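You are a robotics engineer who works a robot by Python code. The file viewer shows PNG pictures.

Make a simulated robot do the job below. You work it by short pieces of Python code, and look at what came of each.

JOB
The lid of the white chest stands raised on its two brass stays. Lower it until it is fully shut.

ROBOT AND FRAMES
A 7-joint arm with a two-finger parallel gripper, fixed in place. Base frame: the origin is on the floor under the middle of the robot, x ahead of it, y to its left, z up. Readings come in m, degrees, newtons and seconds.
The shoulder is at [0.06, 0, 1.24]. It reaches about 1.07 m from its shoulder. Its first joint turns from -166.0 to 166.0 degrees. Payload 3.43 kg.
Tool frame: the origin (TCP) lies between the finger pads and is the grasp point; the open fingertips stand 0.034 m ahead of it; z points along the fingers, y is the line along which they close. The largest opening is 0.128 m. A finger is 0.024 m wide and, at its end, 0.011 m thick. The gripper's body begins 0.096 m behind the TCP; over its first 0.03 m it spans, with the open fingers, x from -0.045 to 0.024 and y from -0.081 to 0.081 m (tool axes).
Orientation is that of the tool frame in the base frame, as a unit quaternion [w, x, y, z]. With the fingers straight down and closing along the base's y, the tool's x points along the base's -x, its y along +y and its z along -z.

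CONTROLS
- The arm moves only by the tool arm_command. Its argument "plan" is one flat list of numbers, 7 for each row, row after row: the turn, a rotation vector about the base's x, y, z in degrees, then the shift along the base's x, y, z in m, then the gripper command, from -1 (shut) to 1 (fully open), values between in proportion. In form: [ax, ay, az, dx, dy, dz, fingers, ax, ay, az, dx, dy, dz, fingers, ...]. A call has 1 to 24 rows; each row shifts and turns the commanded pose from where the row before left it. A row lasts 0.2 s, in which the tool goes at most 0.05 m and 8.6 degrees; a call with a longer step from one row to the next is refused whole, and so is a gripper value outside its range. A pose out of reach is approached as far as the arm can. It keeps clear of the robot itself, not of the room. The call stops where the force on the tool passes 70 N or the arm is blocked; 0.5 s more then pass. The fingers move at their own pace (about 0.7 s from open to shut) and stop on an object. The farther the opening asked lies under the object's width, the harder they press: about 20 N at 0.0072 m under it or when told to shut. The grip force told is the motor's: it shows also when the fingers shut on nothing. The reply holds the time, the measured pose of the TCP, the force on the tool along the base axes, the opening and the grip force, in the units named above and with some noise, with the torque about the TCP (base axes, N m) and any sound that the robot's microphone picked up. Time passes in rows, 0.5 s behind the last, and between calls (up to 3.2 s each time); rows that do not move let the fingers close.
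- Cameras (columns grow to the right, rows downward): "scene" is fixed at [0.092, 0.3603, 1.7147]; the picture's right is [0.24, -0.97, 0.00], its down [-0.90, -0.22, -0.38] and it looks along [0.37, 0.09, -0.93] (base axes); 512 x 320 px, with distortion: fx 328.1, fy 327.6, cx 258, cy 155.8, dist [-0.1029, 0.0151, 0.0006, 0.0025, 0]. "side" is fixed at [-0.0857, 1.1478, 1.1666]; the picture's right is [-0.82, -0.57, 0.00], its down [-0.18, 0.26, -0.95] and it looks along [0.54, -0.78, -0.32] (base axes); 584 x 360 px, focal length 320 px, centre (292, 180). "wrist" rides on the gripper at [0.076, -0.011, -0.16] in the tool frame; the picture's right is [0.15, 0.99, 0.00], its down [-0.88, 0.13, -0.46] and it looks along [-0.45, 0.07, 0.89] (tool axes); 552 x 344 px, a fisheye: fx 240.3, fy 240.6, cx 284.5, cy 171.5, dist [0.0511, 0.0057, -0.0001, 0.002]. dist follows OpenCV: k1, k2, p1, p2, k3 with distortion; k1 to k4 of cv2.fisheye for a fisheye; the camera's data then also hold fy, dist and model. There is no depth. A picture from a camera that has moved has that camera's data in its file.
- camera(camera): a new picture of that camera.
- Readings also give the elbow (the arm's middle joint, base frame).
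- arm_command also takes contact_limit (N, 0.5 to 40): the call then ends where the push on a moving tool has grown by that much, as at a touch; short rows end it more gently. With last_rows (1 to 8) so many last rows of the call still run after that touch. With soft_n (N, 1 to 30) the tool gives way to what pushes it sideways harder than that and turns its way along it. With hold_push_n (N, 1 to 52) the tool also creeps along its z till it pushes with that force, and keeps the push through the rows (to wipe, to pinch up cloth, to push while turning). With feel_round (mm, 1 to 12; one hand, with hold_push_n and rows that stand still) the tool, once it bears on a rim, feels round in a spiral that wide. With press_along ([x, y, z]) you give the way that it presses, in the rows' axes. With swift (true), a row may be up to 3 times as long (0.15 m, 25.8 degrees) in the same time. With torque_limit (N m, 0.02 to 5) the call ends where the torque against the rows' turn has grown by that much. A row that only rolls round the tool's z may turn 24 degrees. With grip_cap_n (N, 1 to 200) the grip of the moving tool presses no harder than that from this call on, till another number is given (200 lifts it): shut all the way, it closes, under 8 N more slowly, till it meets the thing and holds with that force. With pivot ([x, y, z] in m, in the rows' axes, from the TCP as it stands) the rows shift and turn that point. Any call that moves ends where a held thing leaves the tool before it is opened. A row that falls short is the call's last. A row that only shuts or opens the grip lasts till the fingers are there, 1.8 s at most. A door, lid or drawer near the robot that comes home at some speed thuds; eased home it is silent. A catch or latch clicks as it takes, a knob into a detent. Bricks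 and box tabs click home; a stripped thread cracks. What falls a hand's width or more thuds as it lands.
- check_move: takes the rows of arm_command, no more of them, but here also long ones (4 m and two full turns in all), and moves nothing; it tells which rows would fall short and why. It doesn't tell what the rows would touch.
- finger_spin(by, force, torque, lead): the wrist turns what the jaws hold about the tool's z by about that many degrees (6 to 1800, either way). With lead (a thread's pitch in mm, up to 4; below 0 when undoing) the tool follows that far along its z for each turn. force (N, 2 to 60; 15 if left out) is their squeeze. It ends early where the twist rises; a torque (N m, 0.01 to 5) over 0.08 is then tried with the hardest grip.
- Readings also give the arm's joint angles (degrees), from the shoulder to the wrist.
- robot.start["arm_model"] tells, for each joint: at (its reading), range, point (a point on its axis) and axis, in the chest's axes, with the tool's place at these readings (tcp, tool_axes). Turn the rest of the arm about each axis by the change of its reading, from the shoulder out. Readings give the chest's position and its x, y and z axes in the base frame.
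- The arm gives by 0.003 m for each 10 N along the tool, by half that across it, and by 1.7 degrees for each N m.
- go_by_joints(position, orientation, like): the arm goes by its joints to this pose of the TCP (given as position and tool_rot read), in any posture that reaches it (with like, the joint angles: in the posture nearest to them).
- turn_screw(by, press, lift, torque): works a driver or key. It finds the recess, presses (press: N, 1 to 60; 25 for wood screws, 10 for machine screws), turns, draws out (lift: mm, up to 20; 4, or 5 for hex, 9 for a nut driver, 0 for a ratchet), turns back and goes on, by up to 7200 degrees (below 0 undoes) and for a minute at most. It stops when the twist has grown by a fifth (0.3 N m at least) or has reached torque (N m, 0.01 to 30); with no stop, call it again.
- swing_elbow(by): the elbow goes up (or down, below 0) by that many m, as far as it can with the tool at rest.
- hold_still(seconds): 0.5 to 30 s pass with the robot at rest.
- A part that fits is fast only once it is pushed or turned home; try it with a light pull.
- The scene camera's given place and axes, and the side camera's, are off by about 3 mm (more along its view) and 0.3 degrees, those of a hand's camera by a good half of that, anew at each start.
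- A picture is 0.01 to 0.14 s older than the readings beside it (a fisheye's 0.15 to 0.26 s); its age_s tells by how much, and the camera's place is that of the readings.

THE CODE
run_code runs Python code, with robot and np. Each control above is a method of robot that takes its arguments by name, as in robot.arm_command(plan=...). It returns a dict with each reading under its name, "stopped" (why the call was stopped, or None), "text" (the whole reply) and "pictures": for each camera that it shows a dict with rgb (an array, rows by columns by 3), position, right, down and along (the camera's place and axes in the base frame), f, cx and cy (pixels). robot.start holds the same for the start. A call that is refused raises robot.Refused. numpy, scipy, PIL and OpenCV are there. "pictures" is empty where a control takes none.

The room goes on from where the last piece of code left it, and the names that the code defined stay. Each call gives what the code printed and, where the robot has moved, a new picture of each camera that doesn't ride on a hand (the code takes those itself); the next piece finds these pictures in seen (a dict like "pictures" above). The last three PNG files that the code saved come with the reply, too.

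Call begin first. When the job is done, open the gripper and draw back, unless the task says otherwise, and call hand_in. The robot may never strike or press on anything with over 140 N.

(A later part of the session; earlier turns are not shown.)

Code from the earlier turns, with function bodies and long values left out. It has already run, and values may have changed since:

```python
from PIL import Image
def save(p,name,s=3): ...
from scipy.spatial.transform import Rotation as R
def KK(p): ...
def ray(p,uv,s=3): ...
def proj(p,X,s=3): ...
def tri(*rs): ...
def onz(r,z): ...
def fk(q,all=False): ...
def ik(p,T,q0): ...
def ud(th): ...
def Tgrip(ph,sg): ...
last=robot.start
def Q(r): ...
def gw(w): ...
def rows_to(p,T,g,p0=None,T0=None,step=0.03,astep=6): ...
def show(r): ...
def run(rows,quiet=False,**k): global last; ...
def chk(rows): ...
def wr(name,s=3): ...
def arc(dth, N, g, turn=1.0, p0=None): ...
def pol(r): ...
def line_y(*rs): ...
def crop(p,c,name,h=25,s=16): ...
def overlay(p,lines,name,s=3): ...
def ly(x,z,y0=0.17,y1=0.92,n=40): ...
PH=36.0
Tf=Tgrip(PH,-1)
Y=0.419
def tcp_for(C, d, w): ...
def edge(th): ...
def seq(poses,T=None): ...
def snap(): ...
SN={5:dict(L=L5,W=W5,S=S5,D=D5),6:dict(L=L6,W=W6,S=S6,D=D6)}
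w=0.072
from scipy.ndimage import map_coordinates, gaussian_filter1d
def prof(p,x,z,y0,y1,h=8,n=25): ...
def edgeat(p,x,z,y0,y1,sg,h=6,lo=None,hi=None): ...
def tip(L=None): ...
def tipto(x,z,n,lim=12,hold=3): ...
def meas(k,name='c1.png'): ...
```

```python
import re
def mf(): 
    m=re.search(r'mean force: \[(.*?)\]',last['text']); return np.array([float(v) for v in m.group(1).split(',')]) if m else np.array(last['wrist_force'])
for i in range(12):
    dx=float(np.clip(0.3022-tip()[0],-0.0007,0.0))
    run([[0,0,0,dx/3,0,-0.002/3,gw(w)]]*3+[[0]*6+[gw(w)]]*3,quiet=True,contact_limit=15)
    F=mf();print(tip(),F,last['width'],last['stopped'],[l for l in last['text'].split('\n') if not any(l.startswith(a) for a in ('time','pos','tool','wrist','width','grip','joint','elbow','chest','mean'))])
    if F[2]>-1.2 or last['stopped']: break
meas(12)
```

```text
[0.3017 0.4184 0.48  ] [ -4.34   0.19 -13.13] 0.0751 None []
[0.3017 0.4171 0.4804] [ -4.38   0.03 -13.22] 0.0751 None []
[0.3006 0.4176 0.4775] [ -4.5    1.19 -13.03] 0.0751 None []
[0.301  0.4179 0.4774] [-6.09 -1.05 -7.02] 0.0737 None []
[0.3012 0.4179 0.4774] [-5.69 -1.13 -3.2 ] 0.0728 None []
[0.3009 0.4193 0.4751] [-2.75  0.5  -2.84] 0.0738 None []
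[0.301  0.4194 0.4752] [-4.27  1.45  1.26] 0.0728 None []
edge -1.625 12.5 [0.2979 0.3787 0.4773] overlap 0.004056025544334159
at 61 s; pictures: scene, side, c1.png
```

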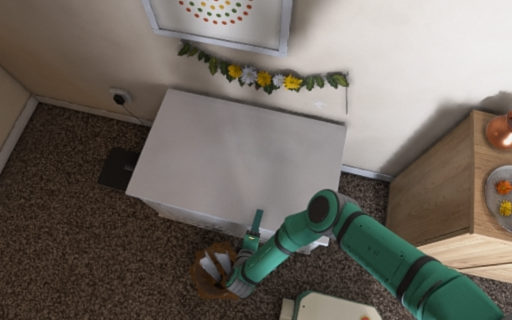

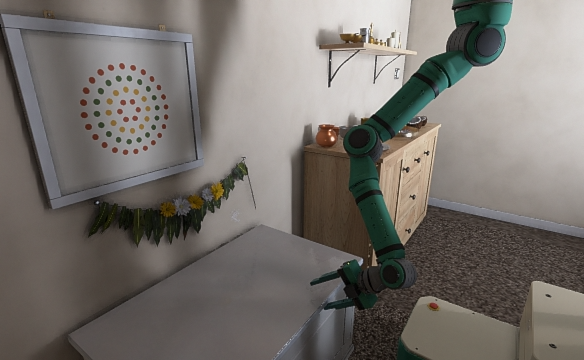

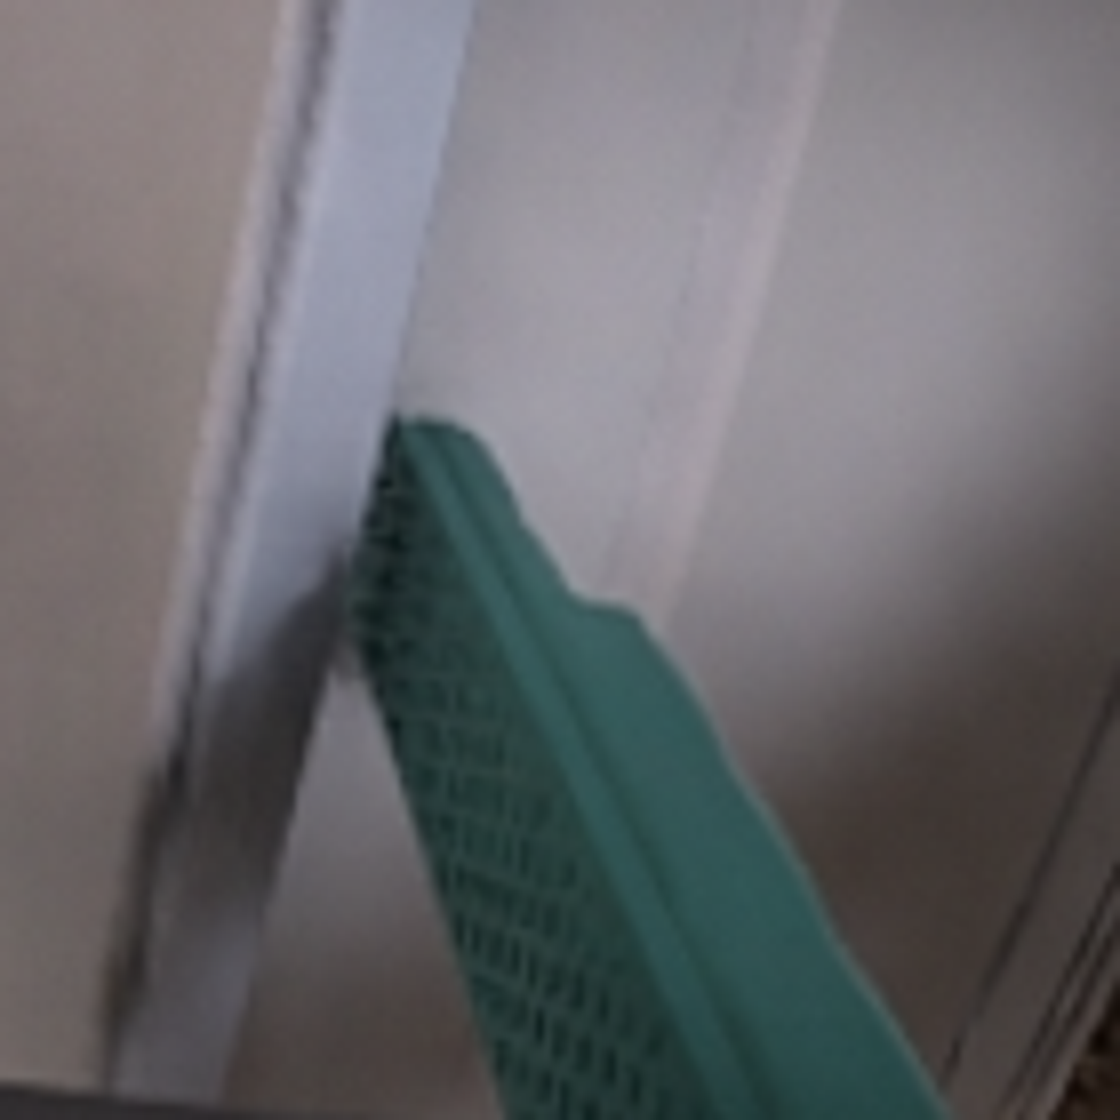

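```python
for d in [(-0.002,-0.002),(-0.002,-0.003),(-0.004,-0.002)]:
    run([[0,0,0,d[0]/4,0,d[1]/4,gw(w)]]*4+[[0]*6+[gw(w)]]*3,quiet=True,contact_limit=15)
    F=mf();print(tip(),F,last['width'],last['stopped'],[l for l in last['text'].split('\n') if not any(l.startswith(a) for a in ('time','pos','tool','wrist','width','grip','joint','elbow','chest','mean'))])
meas(13)
```

```text
[0.3015 0.4193 0.4721] [-2.3  -0.52  2.45] 0.0724 None []
[0.2994 0.4194 0.4684] [0.23 0.13 0.32] 0.0724 None []
[0.2972 0.4186 0.4664] [ 0.01 -0.09  0.13] 0.0724 None []
edge 6.0 -0.1 [0.2781 0.3742 0.48  ] overlap 0.023791375226086424
at 65 s; pictures: scene, side, c1.png
```

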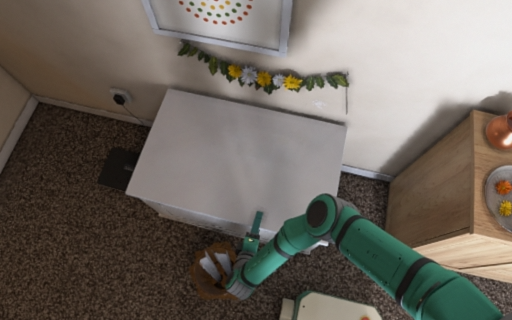

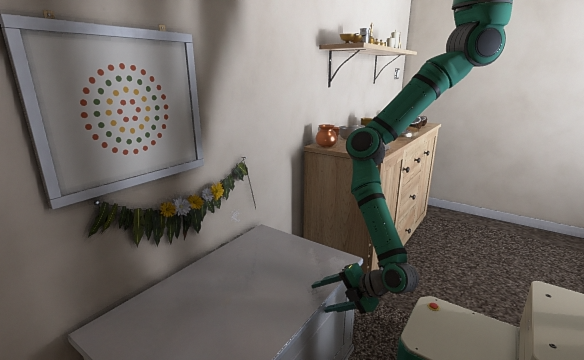

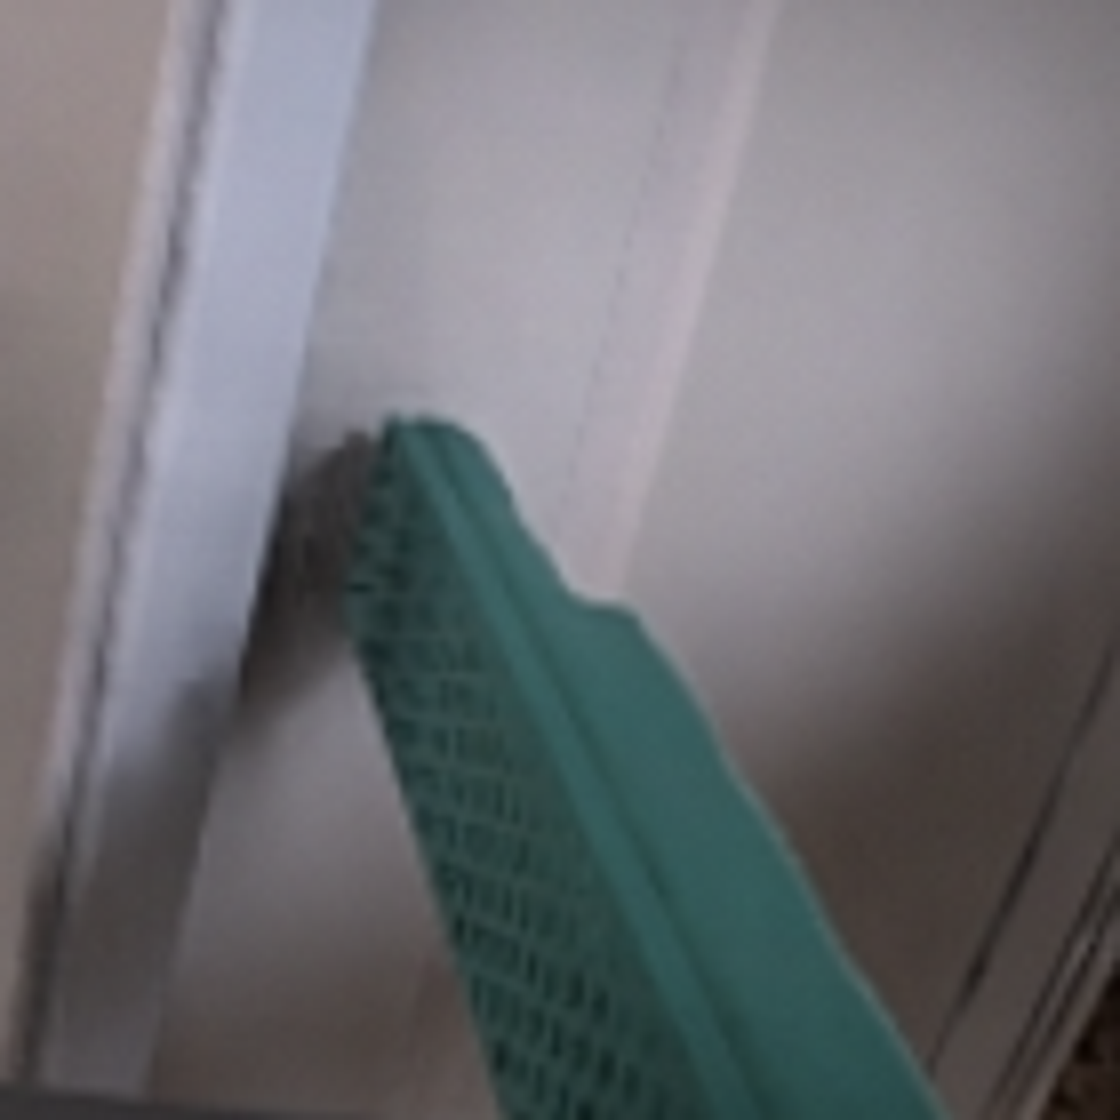

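```python
rows=[[0,0,0,-0.01,0,0.002,gw(w)]]*5+[[0,0,0,-0.01,0,0.008,gw(w)]]*3
chk(rows);run(rows+[[0]*6+[gw(w)]]*3,quiet=True,contact_limit=8);show(last);print(tip())
SN[14]=snap();save(SN[14]['W'],'w14.png')
rows=[[0,0,0,0,0,0.02,gw(w)]]*6
chk(rows);run(rows+[[0]*6+[gw(w)]]*3,quiet=True);show(last)
SN[15]=snap();save(SN[15]['W'],'w15.png');save(SN[15]['D'],'d15.png')
```

```text
every row is in reach
t 69.7 p [0.2109, 0.4198, 0.5508] F [0.6, 0.5, -0.3] M [0.01, -0.01, -0.01] w 0.0724 gf 0.0 q [-45.6, 49.4, -126.3, 78.4, 24.2, -104.5, 66.0] stop None
[0.2173 0.4202 0.5016]
every row is in reach
t 71.6 p [0.2099, 0.4173, 0.6696] F [0.2, -0.4, 0.1] M [0.01, 0.0, -0.04] w 0.0724 gf 0.0 q [-42.2, 61.1, -126.6, 98.9, 33.4, -115.2, 70.2] stop None
at 72 s; pictures: scene, side, w14.png, w15.png, d15.png
```

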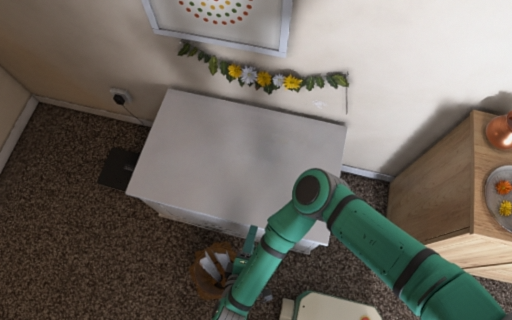

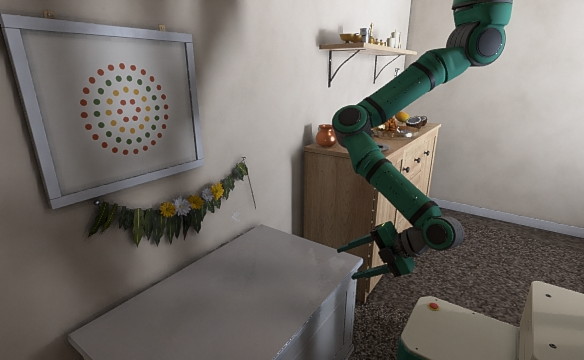

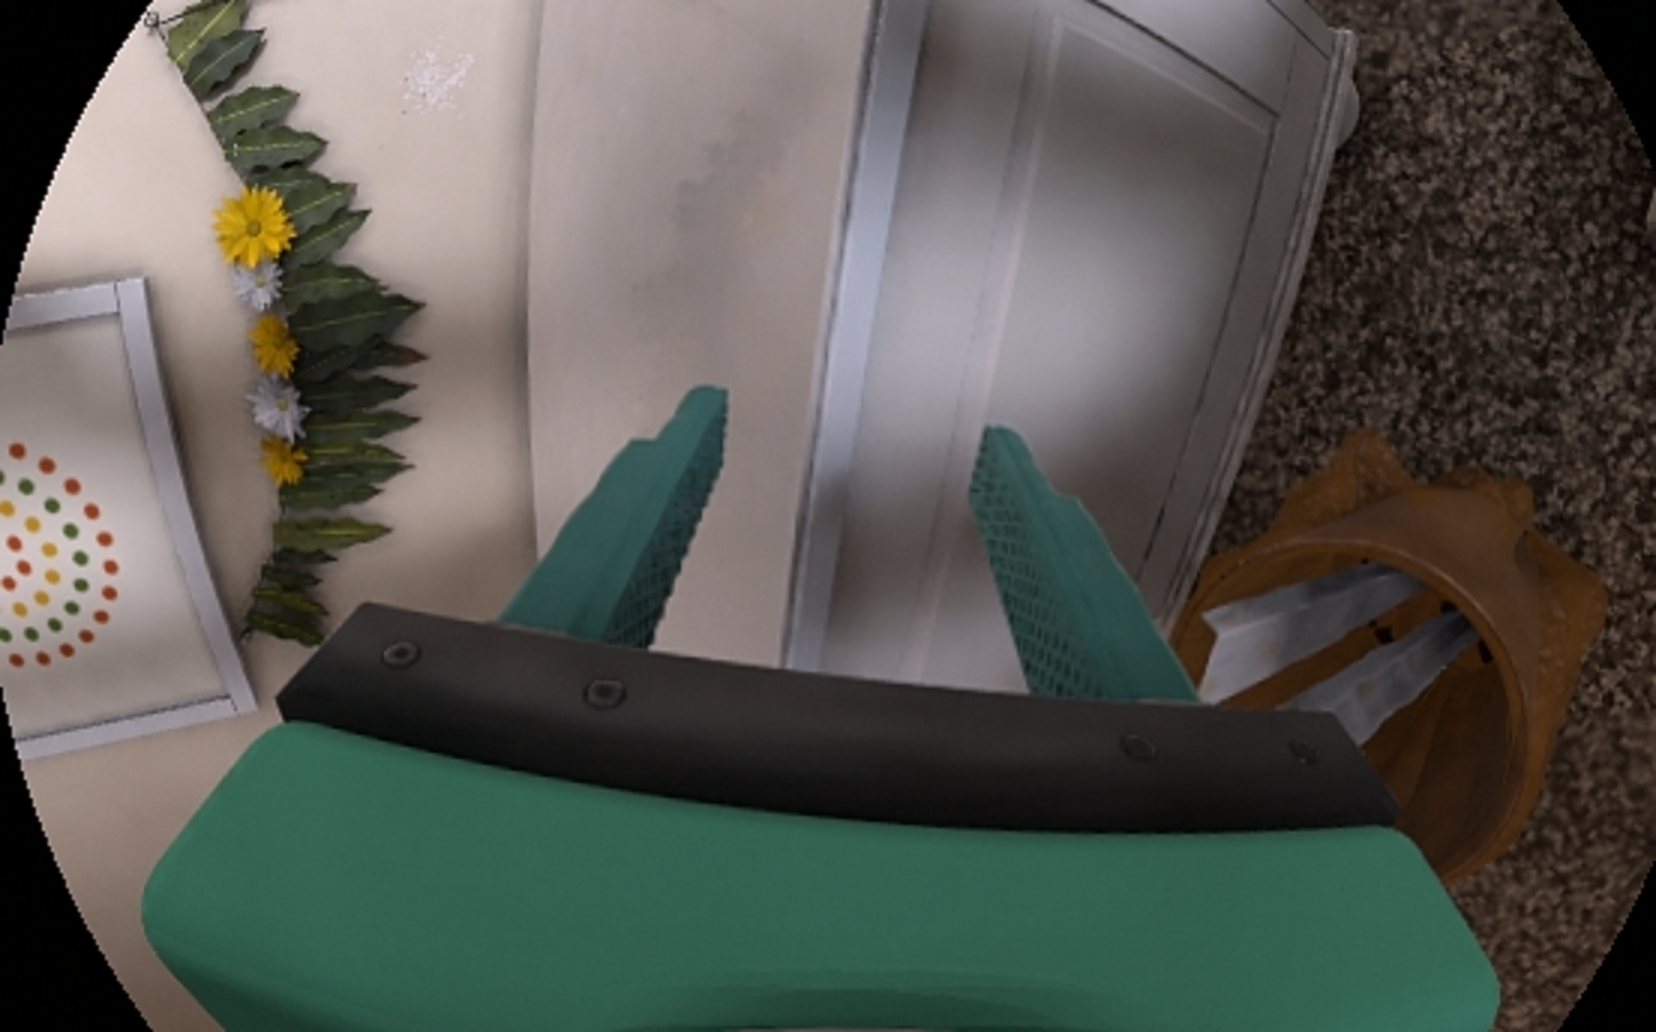

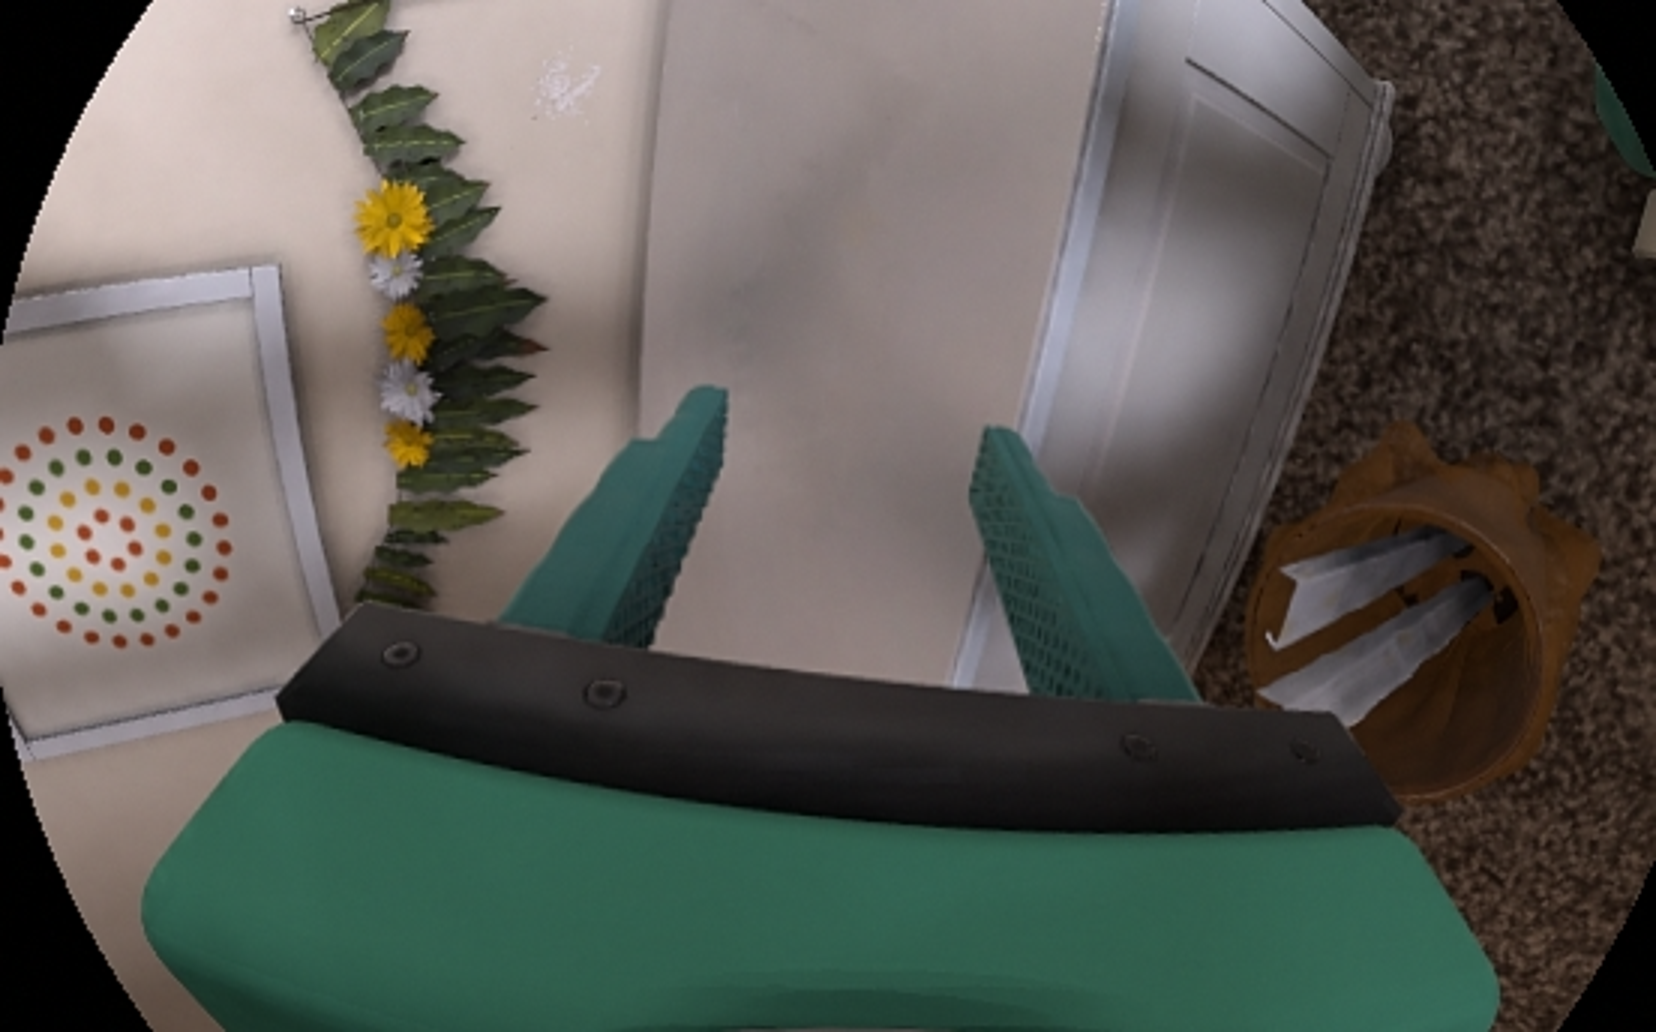

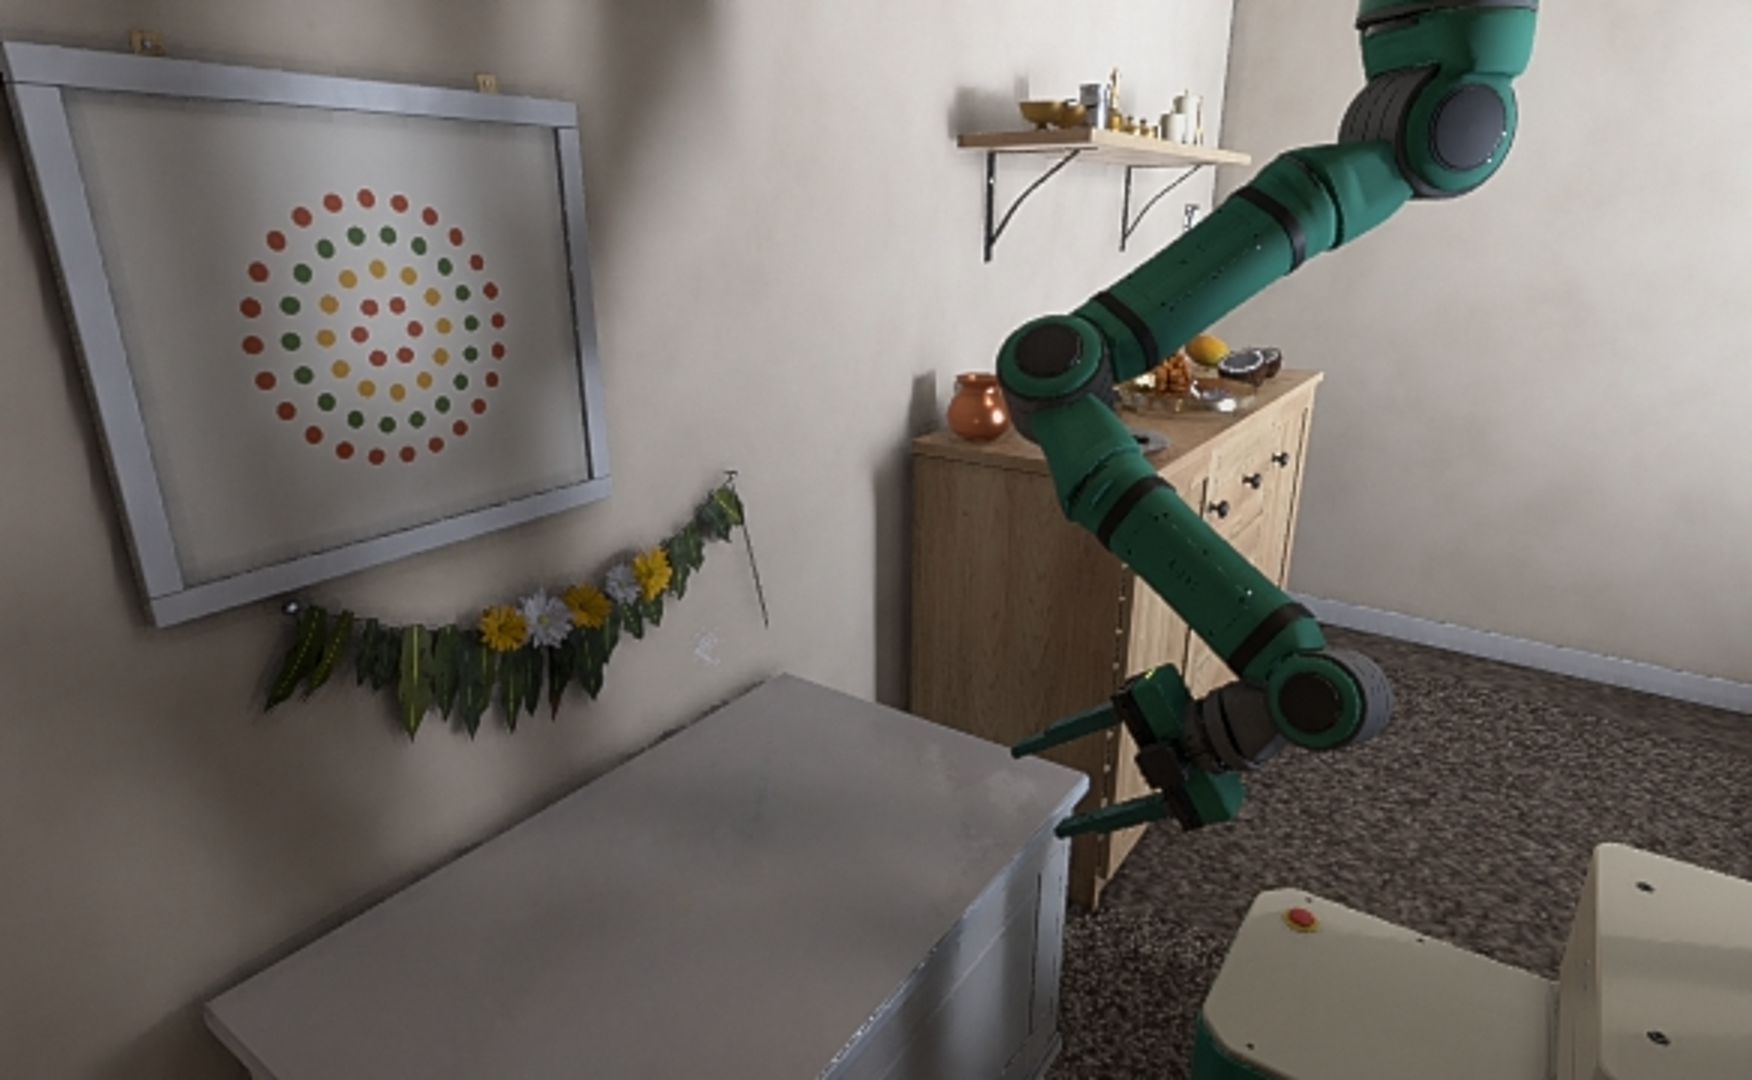

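```python
o=[edgeat(SN[k]['W'],0.292,0.481,0.34,0.385,-1,h=4) for k in (13,14,15)]
print('front lower edge',line_y(*[a[0] for a in o]),[round(a[2]) for a in o])
S,D=SN[15]['S'],SN[15]['D']
print('back R top',tri(ray(S,(1041,376)),ray(D,(783,672))),'back L top',tri(ray(S,(509,265)),ray(D,(204,1004))))
rows=rows_to([0.36,0.42,0.90],Tgrip(70,-1),1.0,step=0.025,astep=4)
chk(rows);run(rows+[[0]*6+[1.0]]*3)
SN[16]=snap();save(SN[16]['S'],'s.png');save(SN[16]['D'],'d.png')
```

```text
front lower edge (array([0.2917, 0.4855]), array([ 0.0008, -0.0004, -0.0004])) [15, 15, 12]
back R top (array([0.7884, 0.1532, 0.5112]), array([0.0038, 0.0038])) back L top (array([0.7925, 0.9375, 0.5031]), array([0.0012, 0.0012]))
every row is in reach
time_s: 74.5
position: [0.3608, 0.4213, 0.9011]
tool_rot: [-0.123, 0.697, -0.695, 0.124]
wrist_force: [-0.4, -0.9, 0.3]
mean force: [0.1, -0.02, 0.37]
wrist_torque: [0.01, -0.04, 0.02]
width: 0.128
gripper_force: 0.0
joint angles: [-8.6, 87.5, -103.4, 119.8, 65.6, -92.8, 40.5]
elbow: [0.4815, 0.1059, 1.2137]
joints allow a turn about the tool's z of: [140.0, -220.0]
chest position: [0.0603, 0.001, 1.2394]
chest axes: [[1.0, 0.0015, 0.0], [-0.0015, 1.0, -0.0001], [0.0, 0.0001, 1.0]]
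at 75 s; pictures: scene, side, s.png, d.png
```

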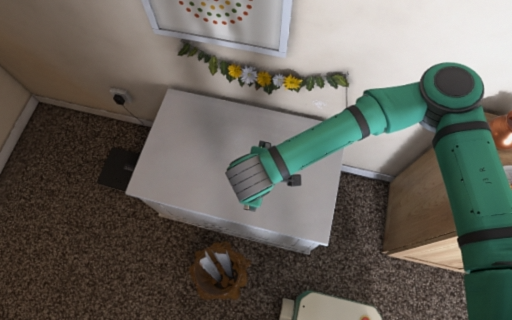

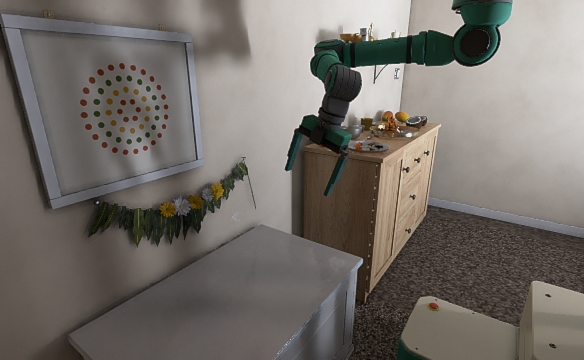

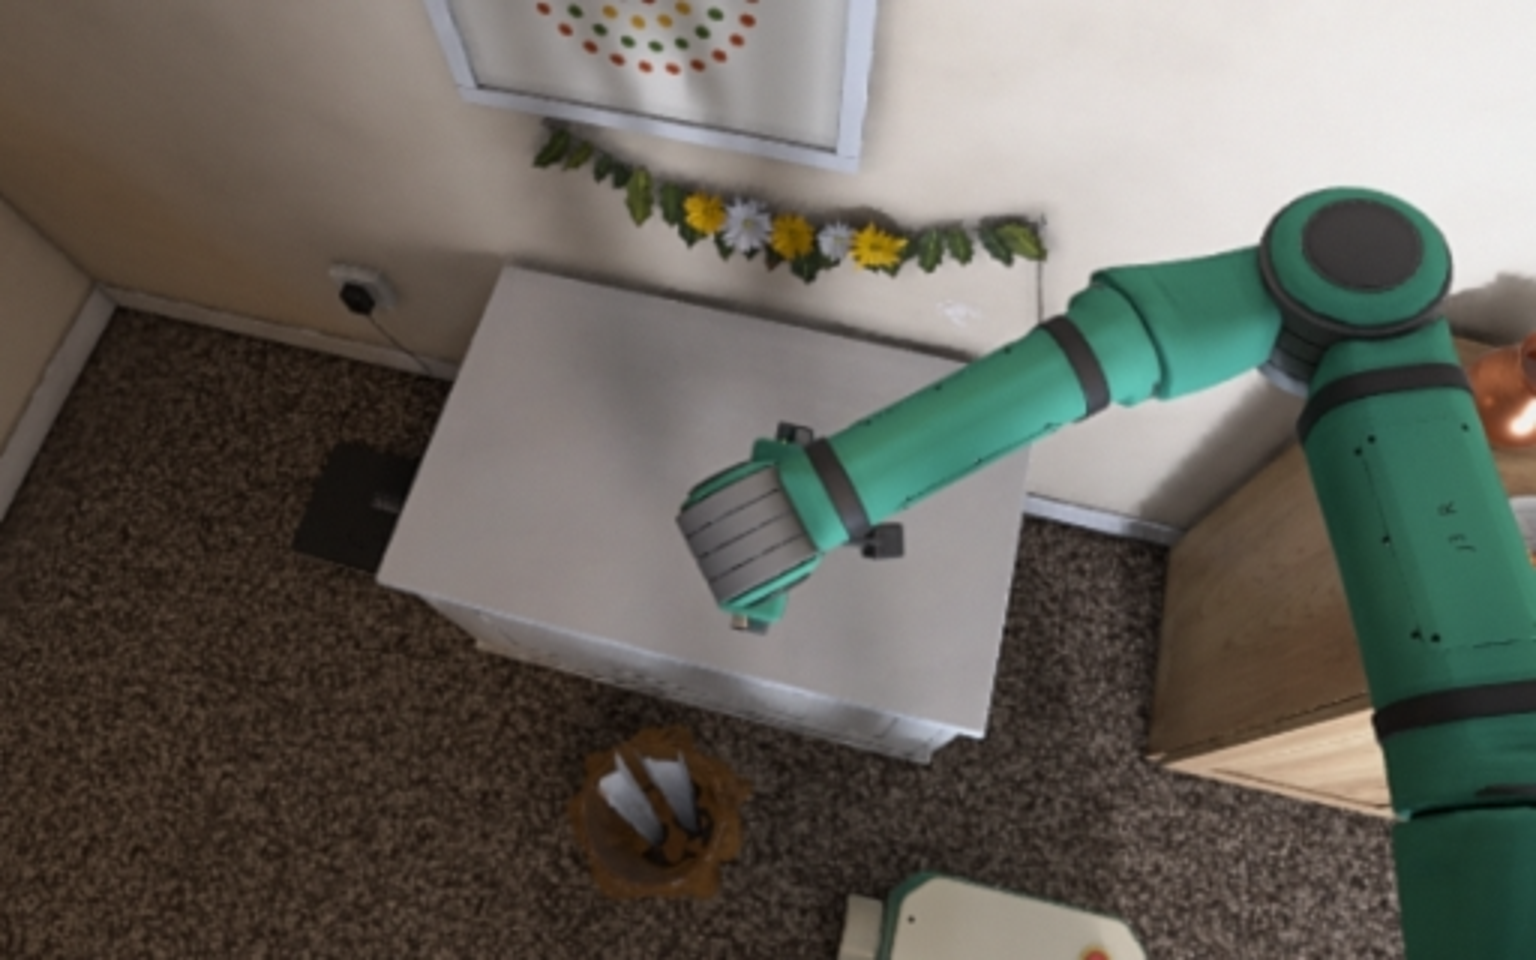

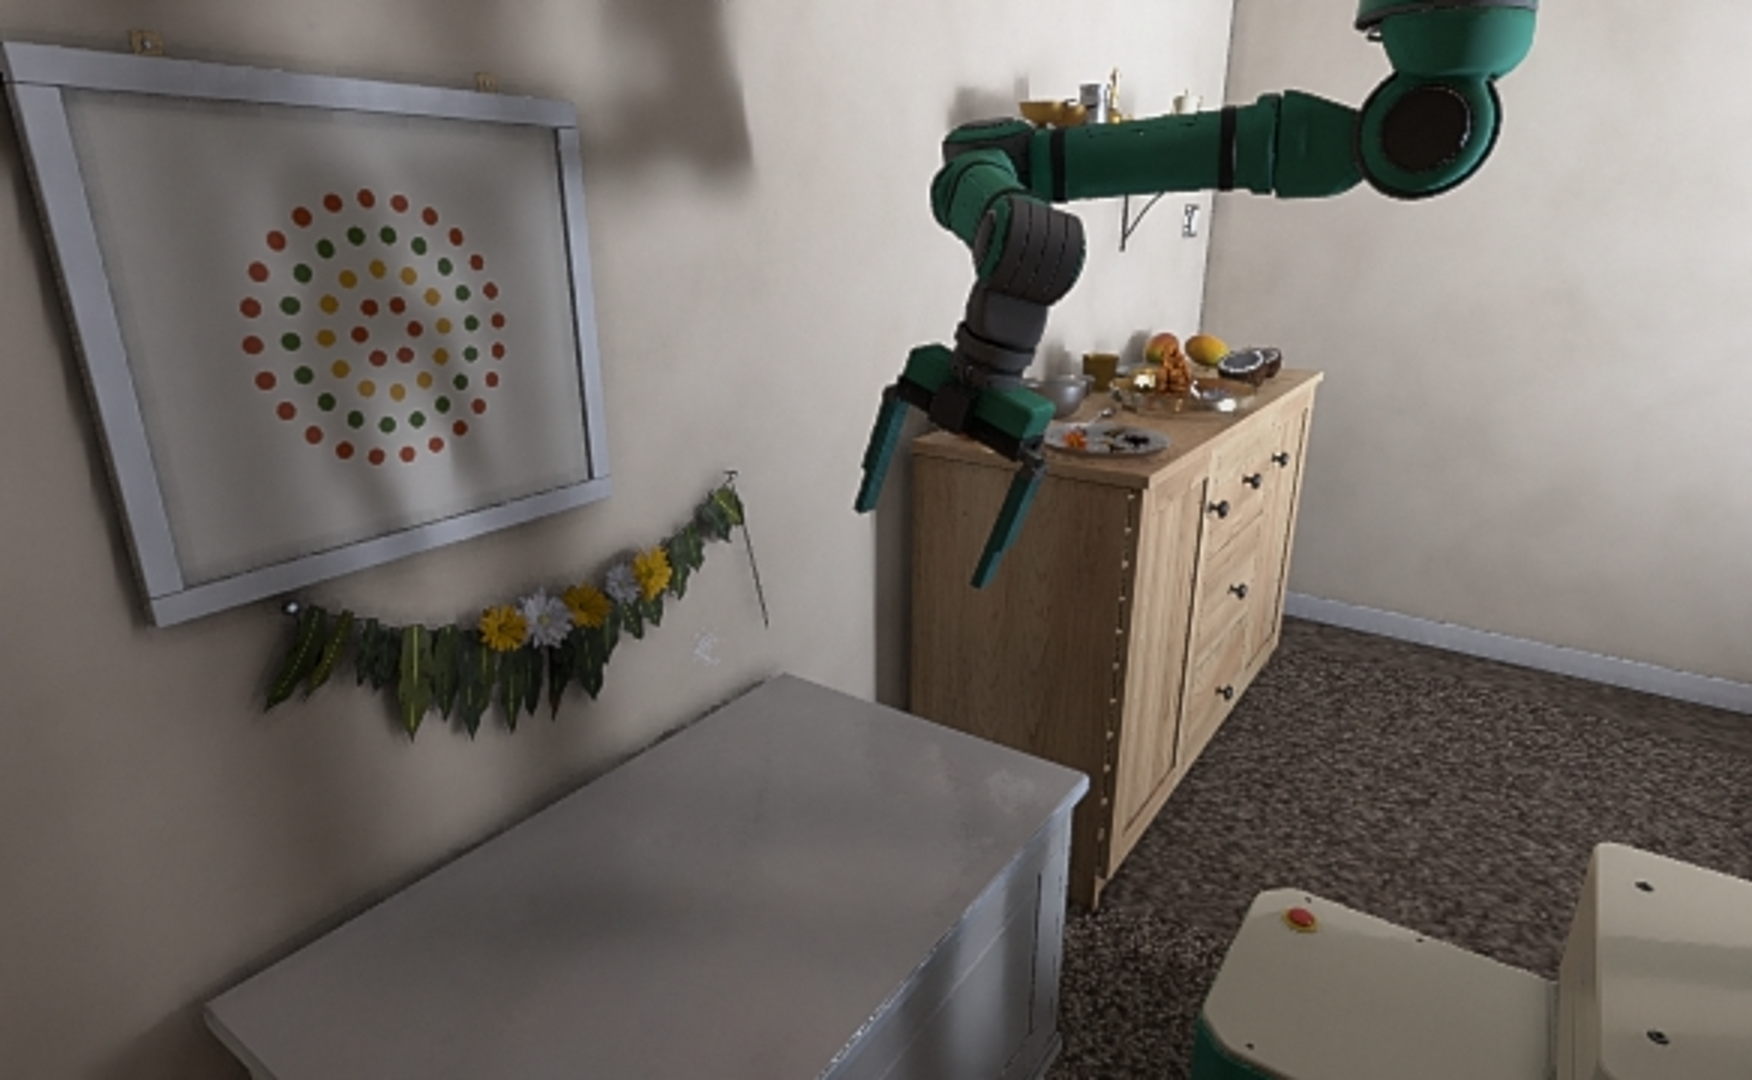

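```python
S,D=SN[16]['S'],SN[16]['D']
print('front R top',tri(ray(S,(984,733)),ray(D,(1087,774))))
print('back R top',tri(ray(SN[15]['S'],(1041,376)),ray(D,(783,672))))
for z in (0.507,):
    print([onz(ray(D,u),z) for u in [(783,672),(900,710),(1000,744),(1087,774),(204,1004)]])
    print([onz(ray(S,u),z) for u in [(1041,376),(984,733),(506,265),(377,578)]])
# is the lid's right top edge level? fit its slope from the side view
pts=[]
for x in np.linspace(0.33,0.58,6):
    X=np.array([x,0.154,0.509]);uv=proj(D,X,1)[0];s=np.arange(-5,5,.1)
    g=D['rgb'].astype(float);I=np.array([map_coordinates(g[...,2],[uv[1]+s+0.33*k,np.full_like(s,uv[0]+k)],order=3) for k in (-2,-1,0,1,2)]).mean(0)
    o,d=ray(D,(uv[0],uv[1]+s[np.abs(np.gradient(I)).argmax()]),1);pts.append(o+d*(0.154-o[1])/d[1])
pts=np.array(pts);print(pts,np.degrees(np.polyfit(pts[:,0],pts[:,2],1)[0]))
Image.fromarray(D['rgb']).crop((300,235,380,300)).resize((960,780),Image.BICUBIC).save('c1.png')
```

```text
front R top (array([0.2949, 0.152 , 0.5107]), array([0.0012, 0.0012]))
back R top (array([0.7884, 0.1532, 0.5112]), array([0.0038, 0.0038]))
[array([0.789 , 0.1474, 0.507 ]), array([0.5772, 0.1439, 0.507 ]), array([0.4186, 0.1447, 0.507 ]), array([0.2959, 0.1462, 0.507 ]), array([0.7857, 0.9383, 0.507 ])]
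[array([0.7947, 0.1539, 0.507 ]), array([0.2966, 0.1517, 0.507 ]), array([0.7903, 0.941 , 0.507 ]), array([0.2988, 0.9421, 0.507 ])]
[[0.3302 0.154  0.5129]
 [0.3801 0.154  0.5126]
 [0.4301 0.154  0.5122]
 [0.48   0.154  0.5123]
 [0.53   0.154  0.5123]
 [0.5799 0.154  0.5129]] -0.022647876971852613
at 75 s; pictures: c1.png
```

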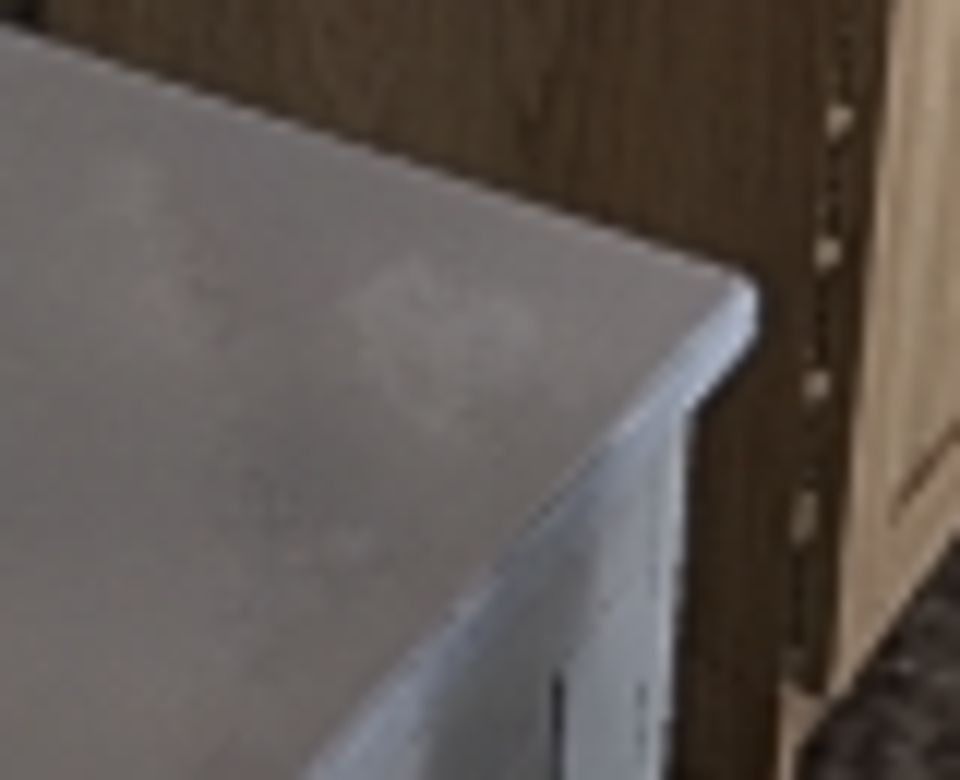

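Request:
hand_in()

```text
Handed in.
```

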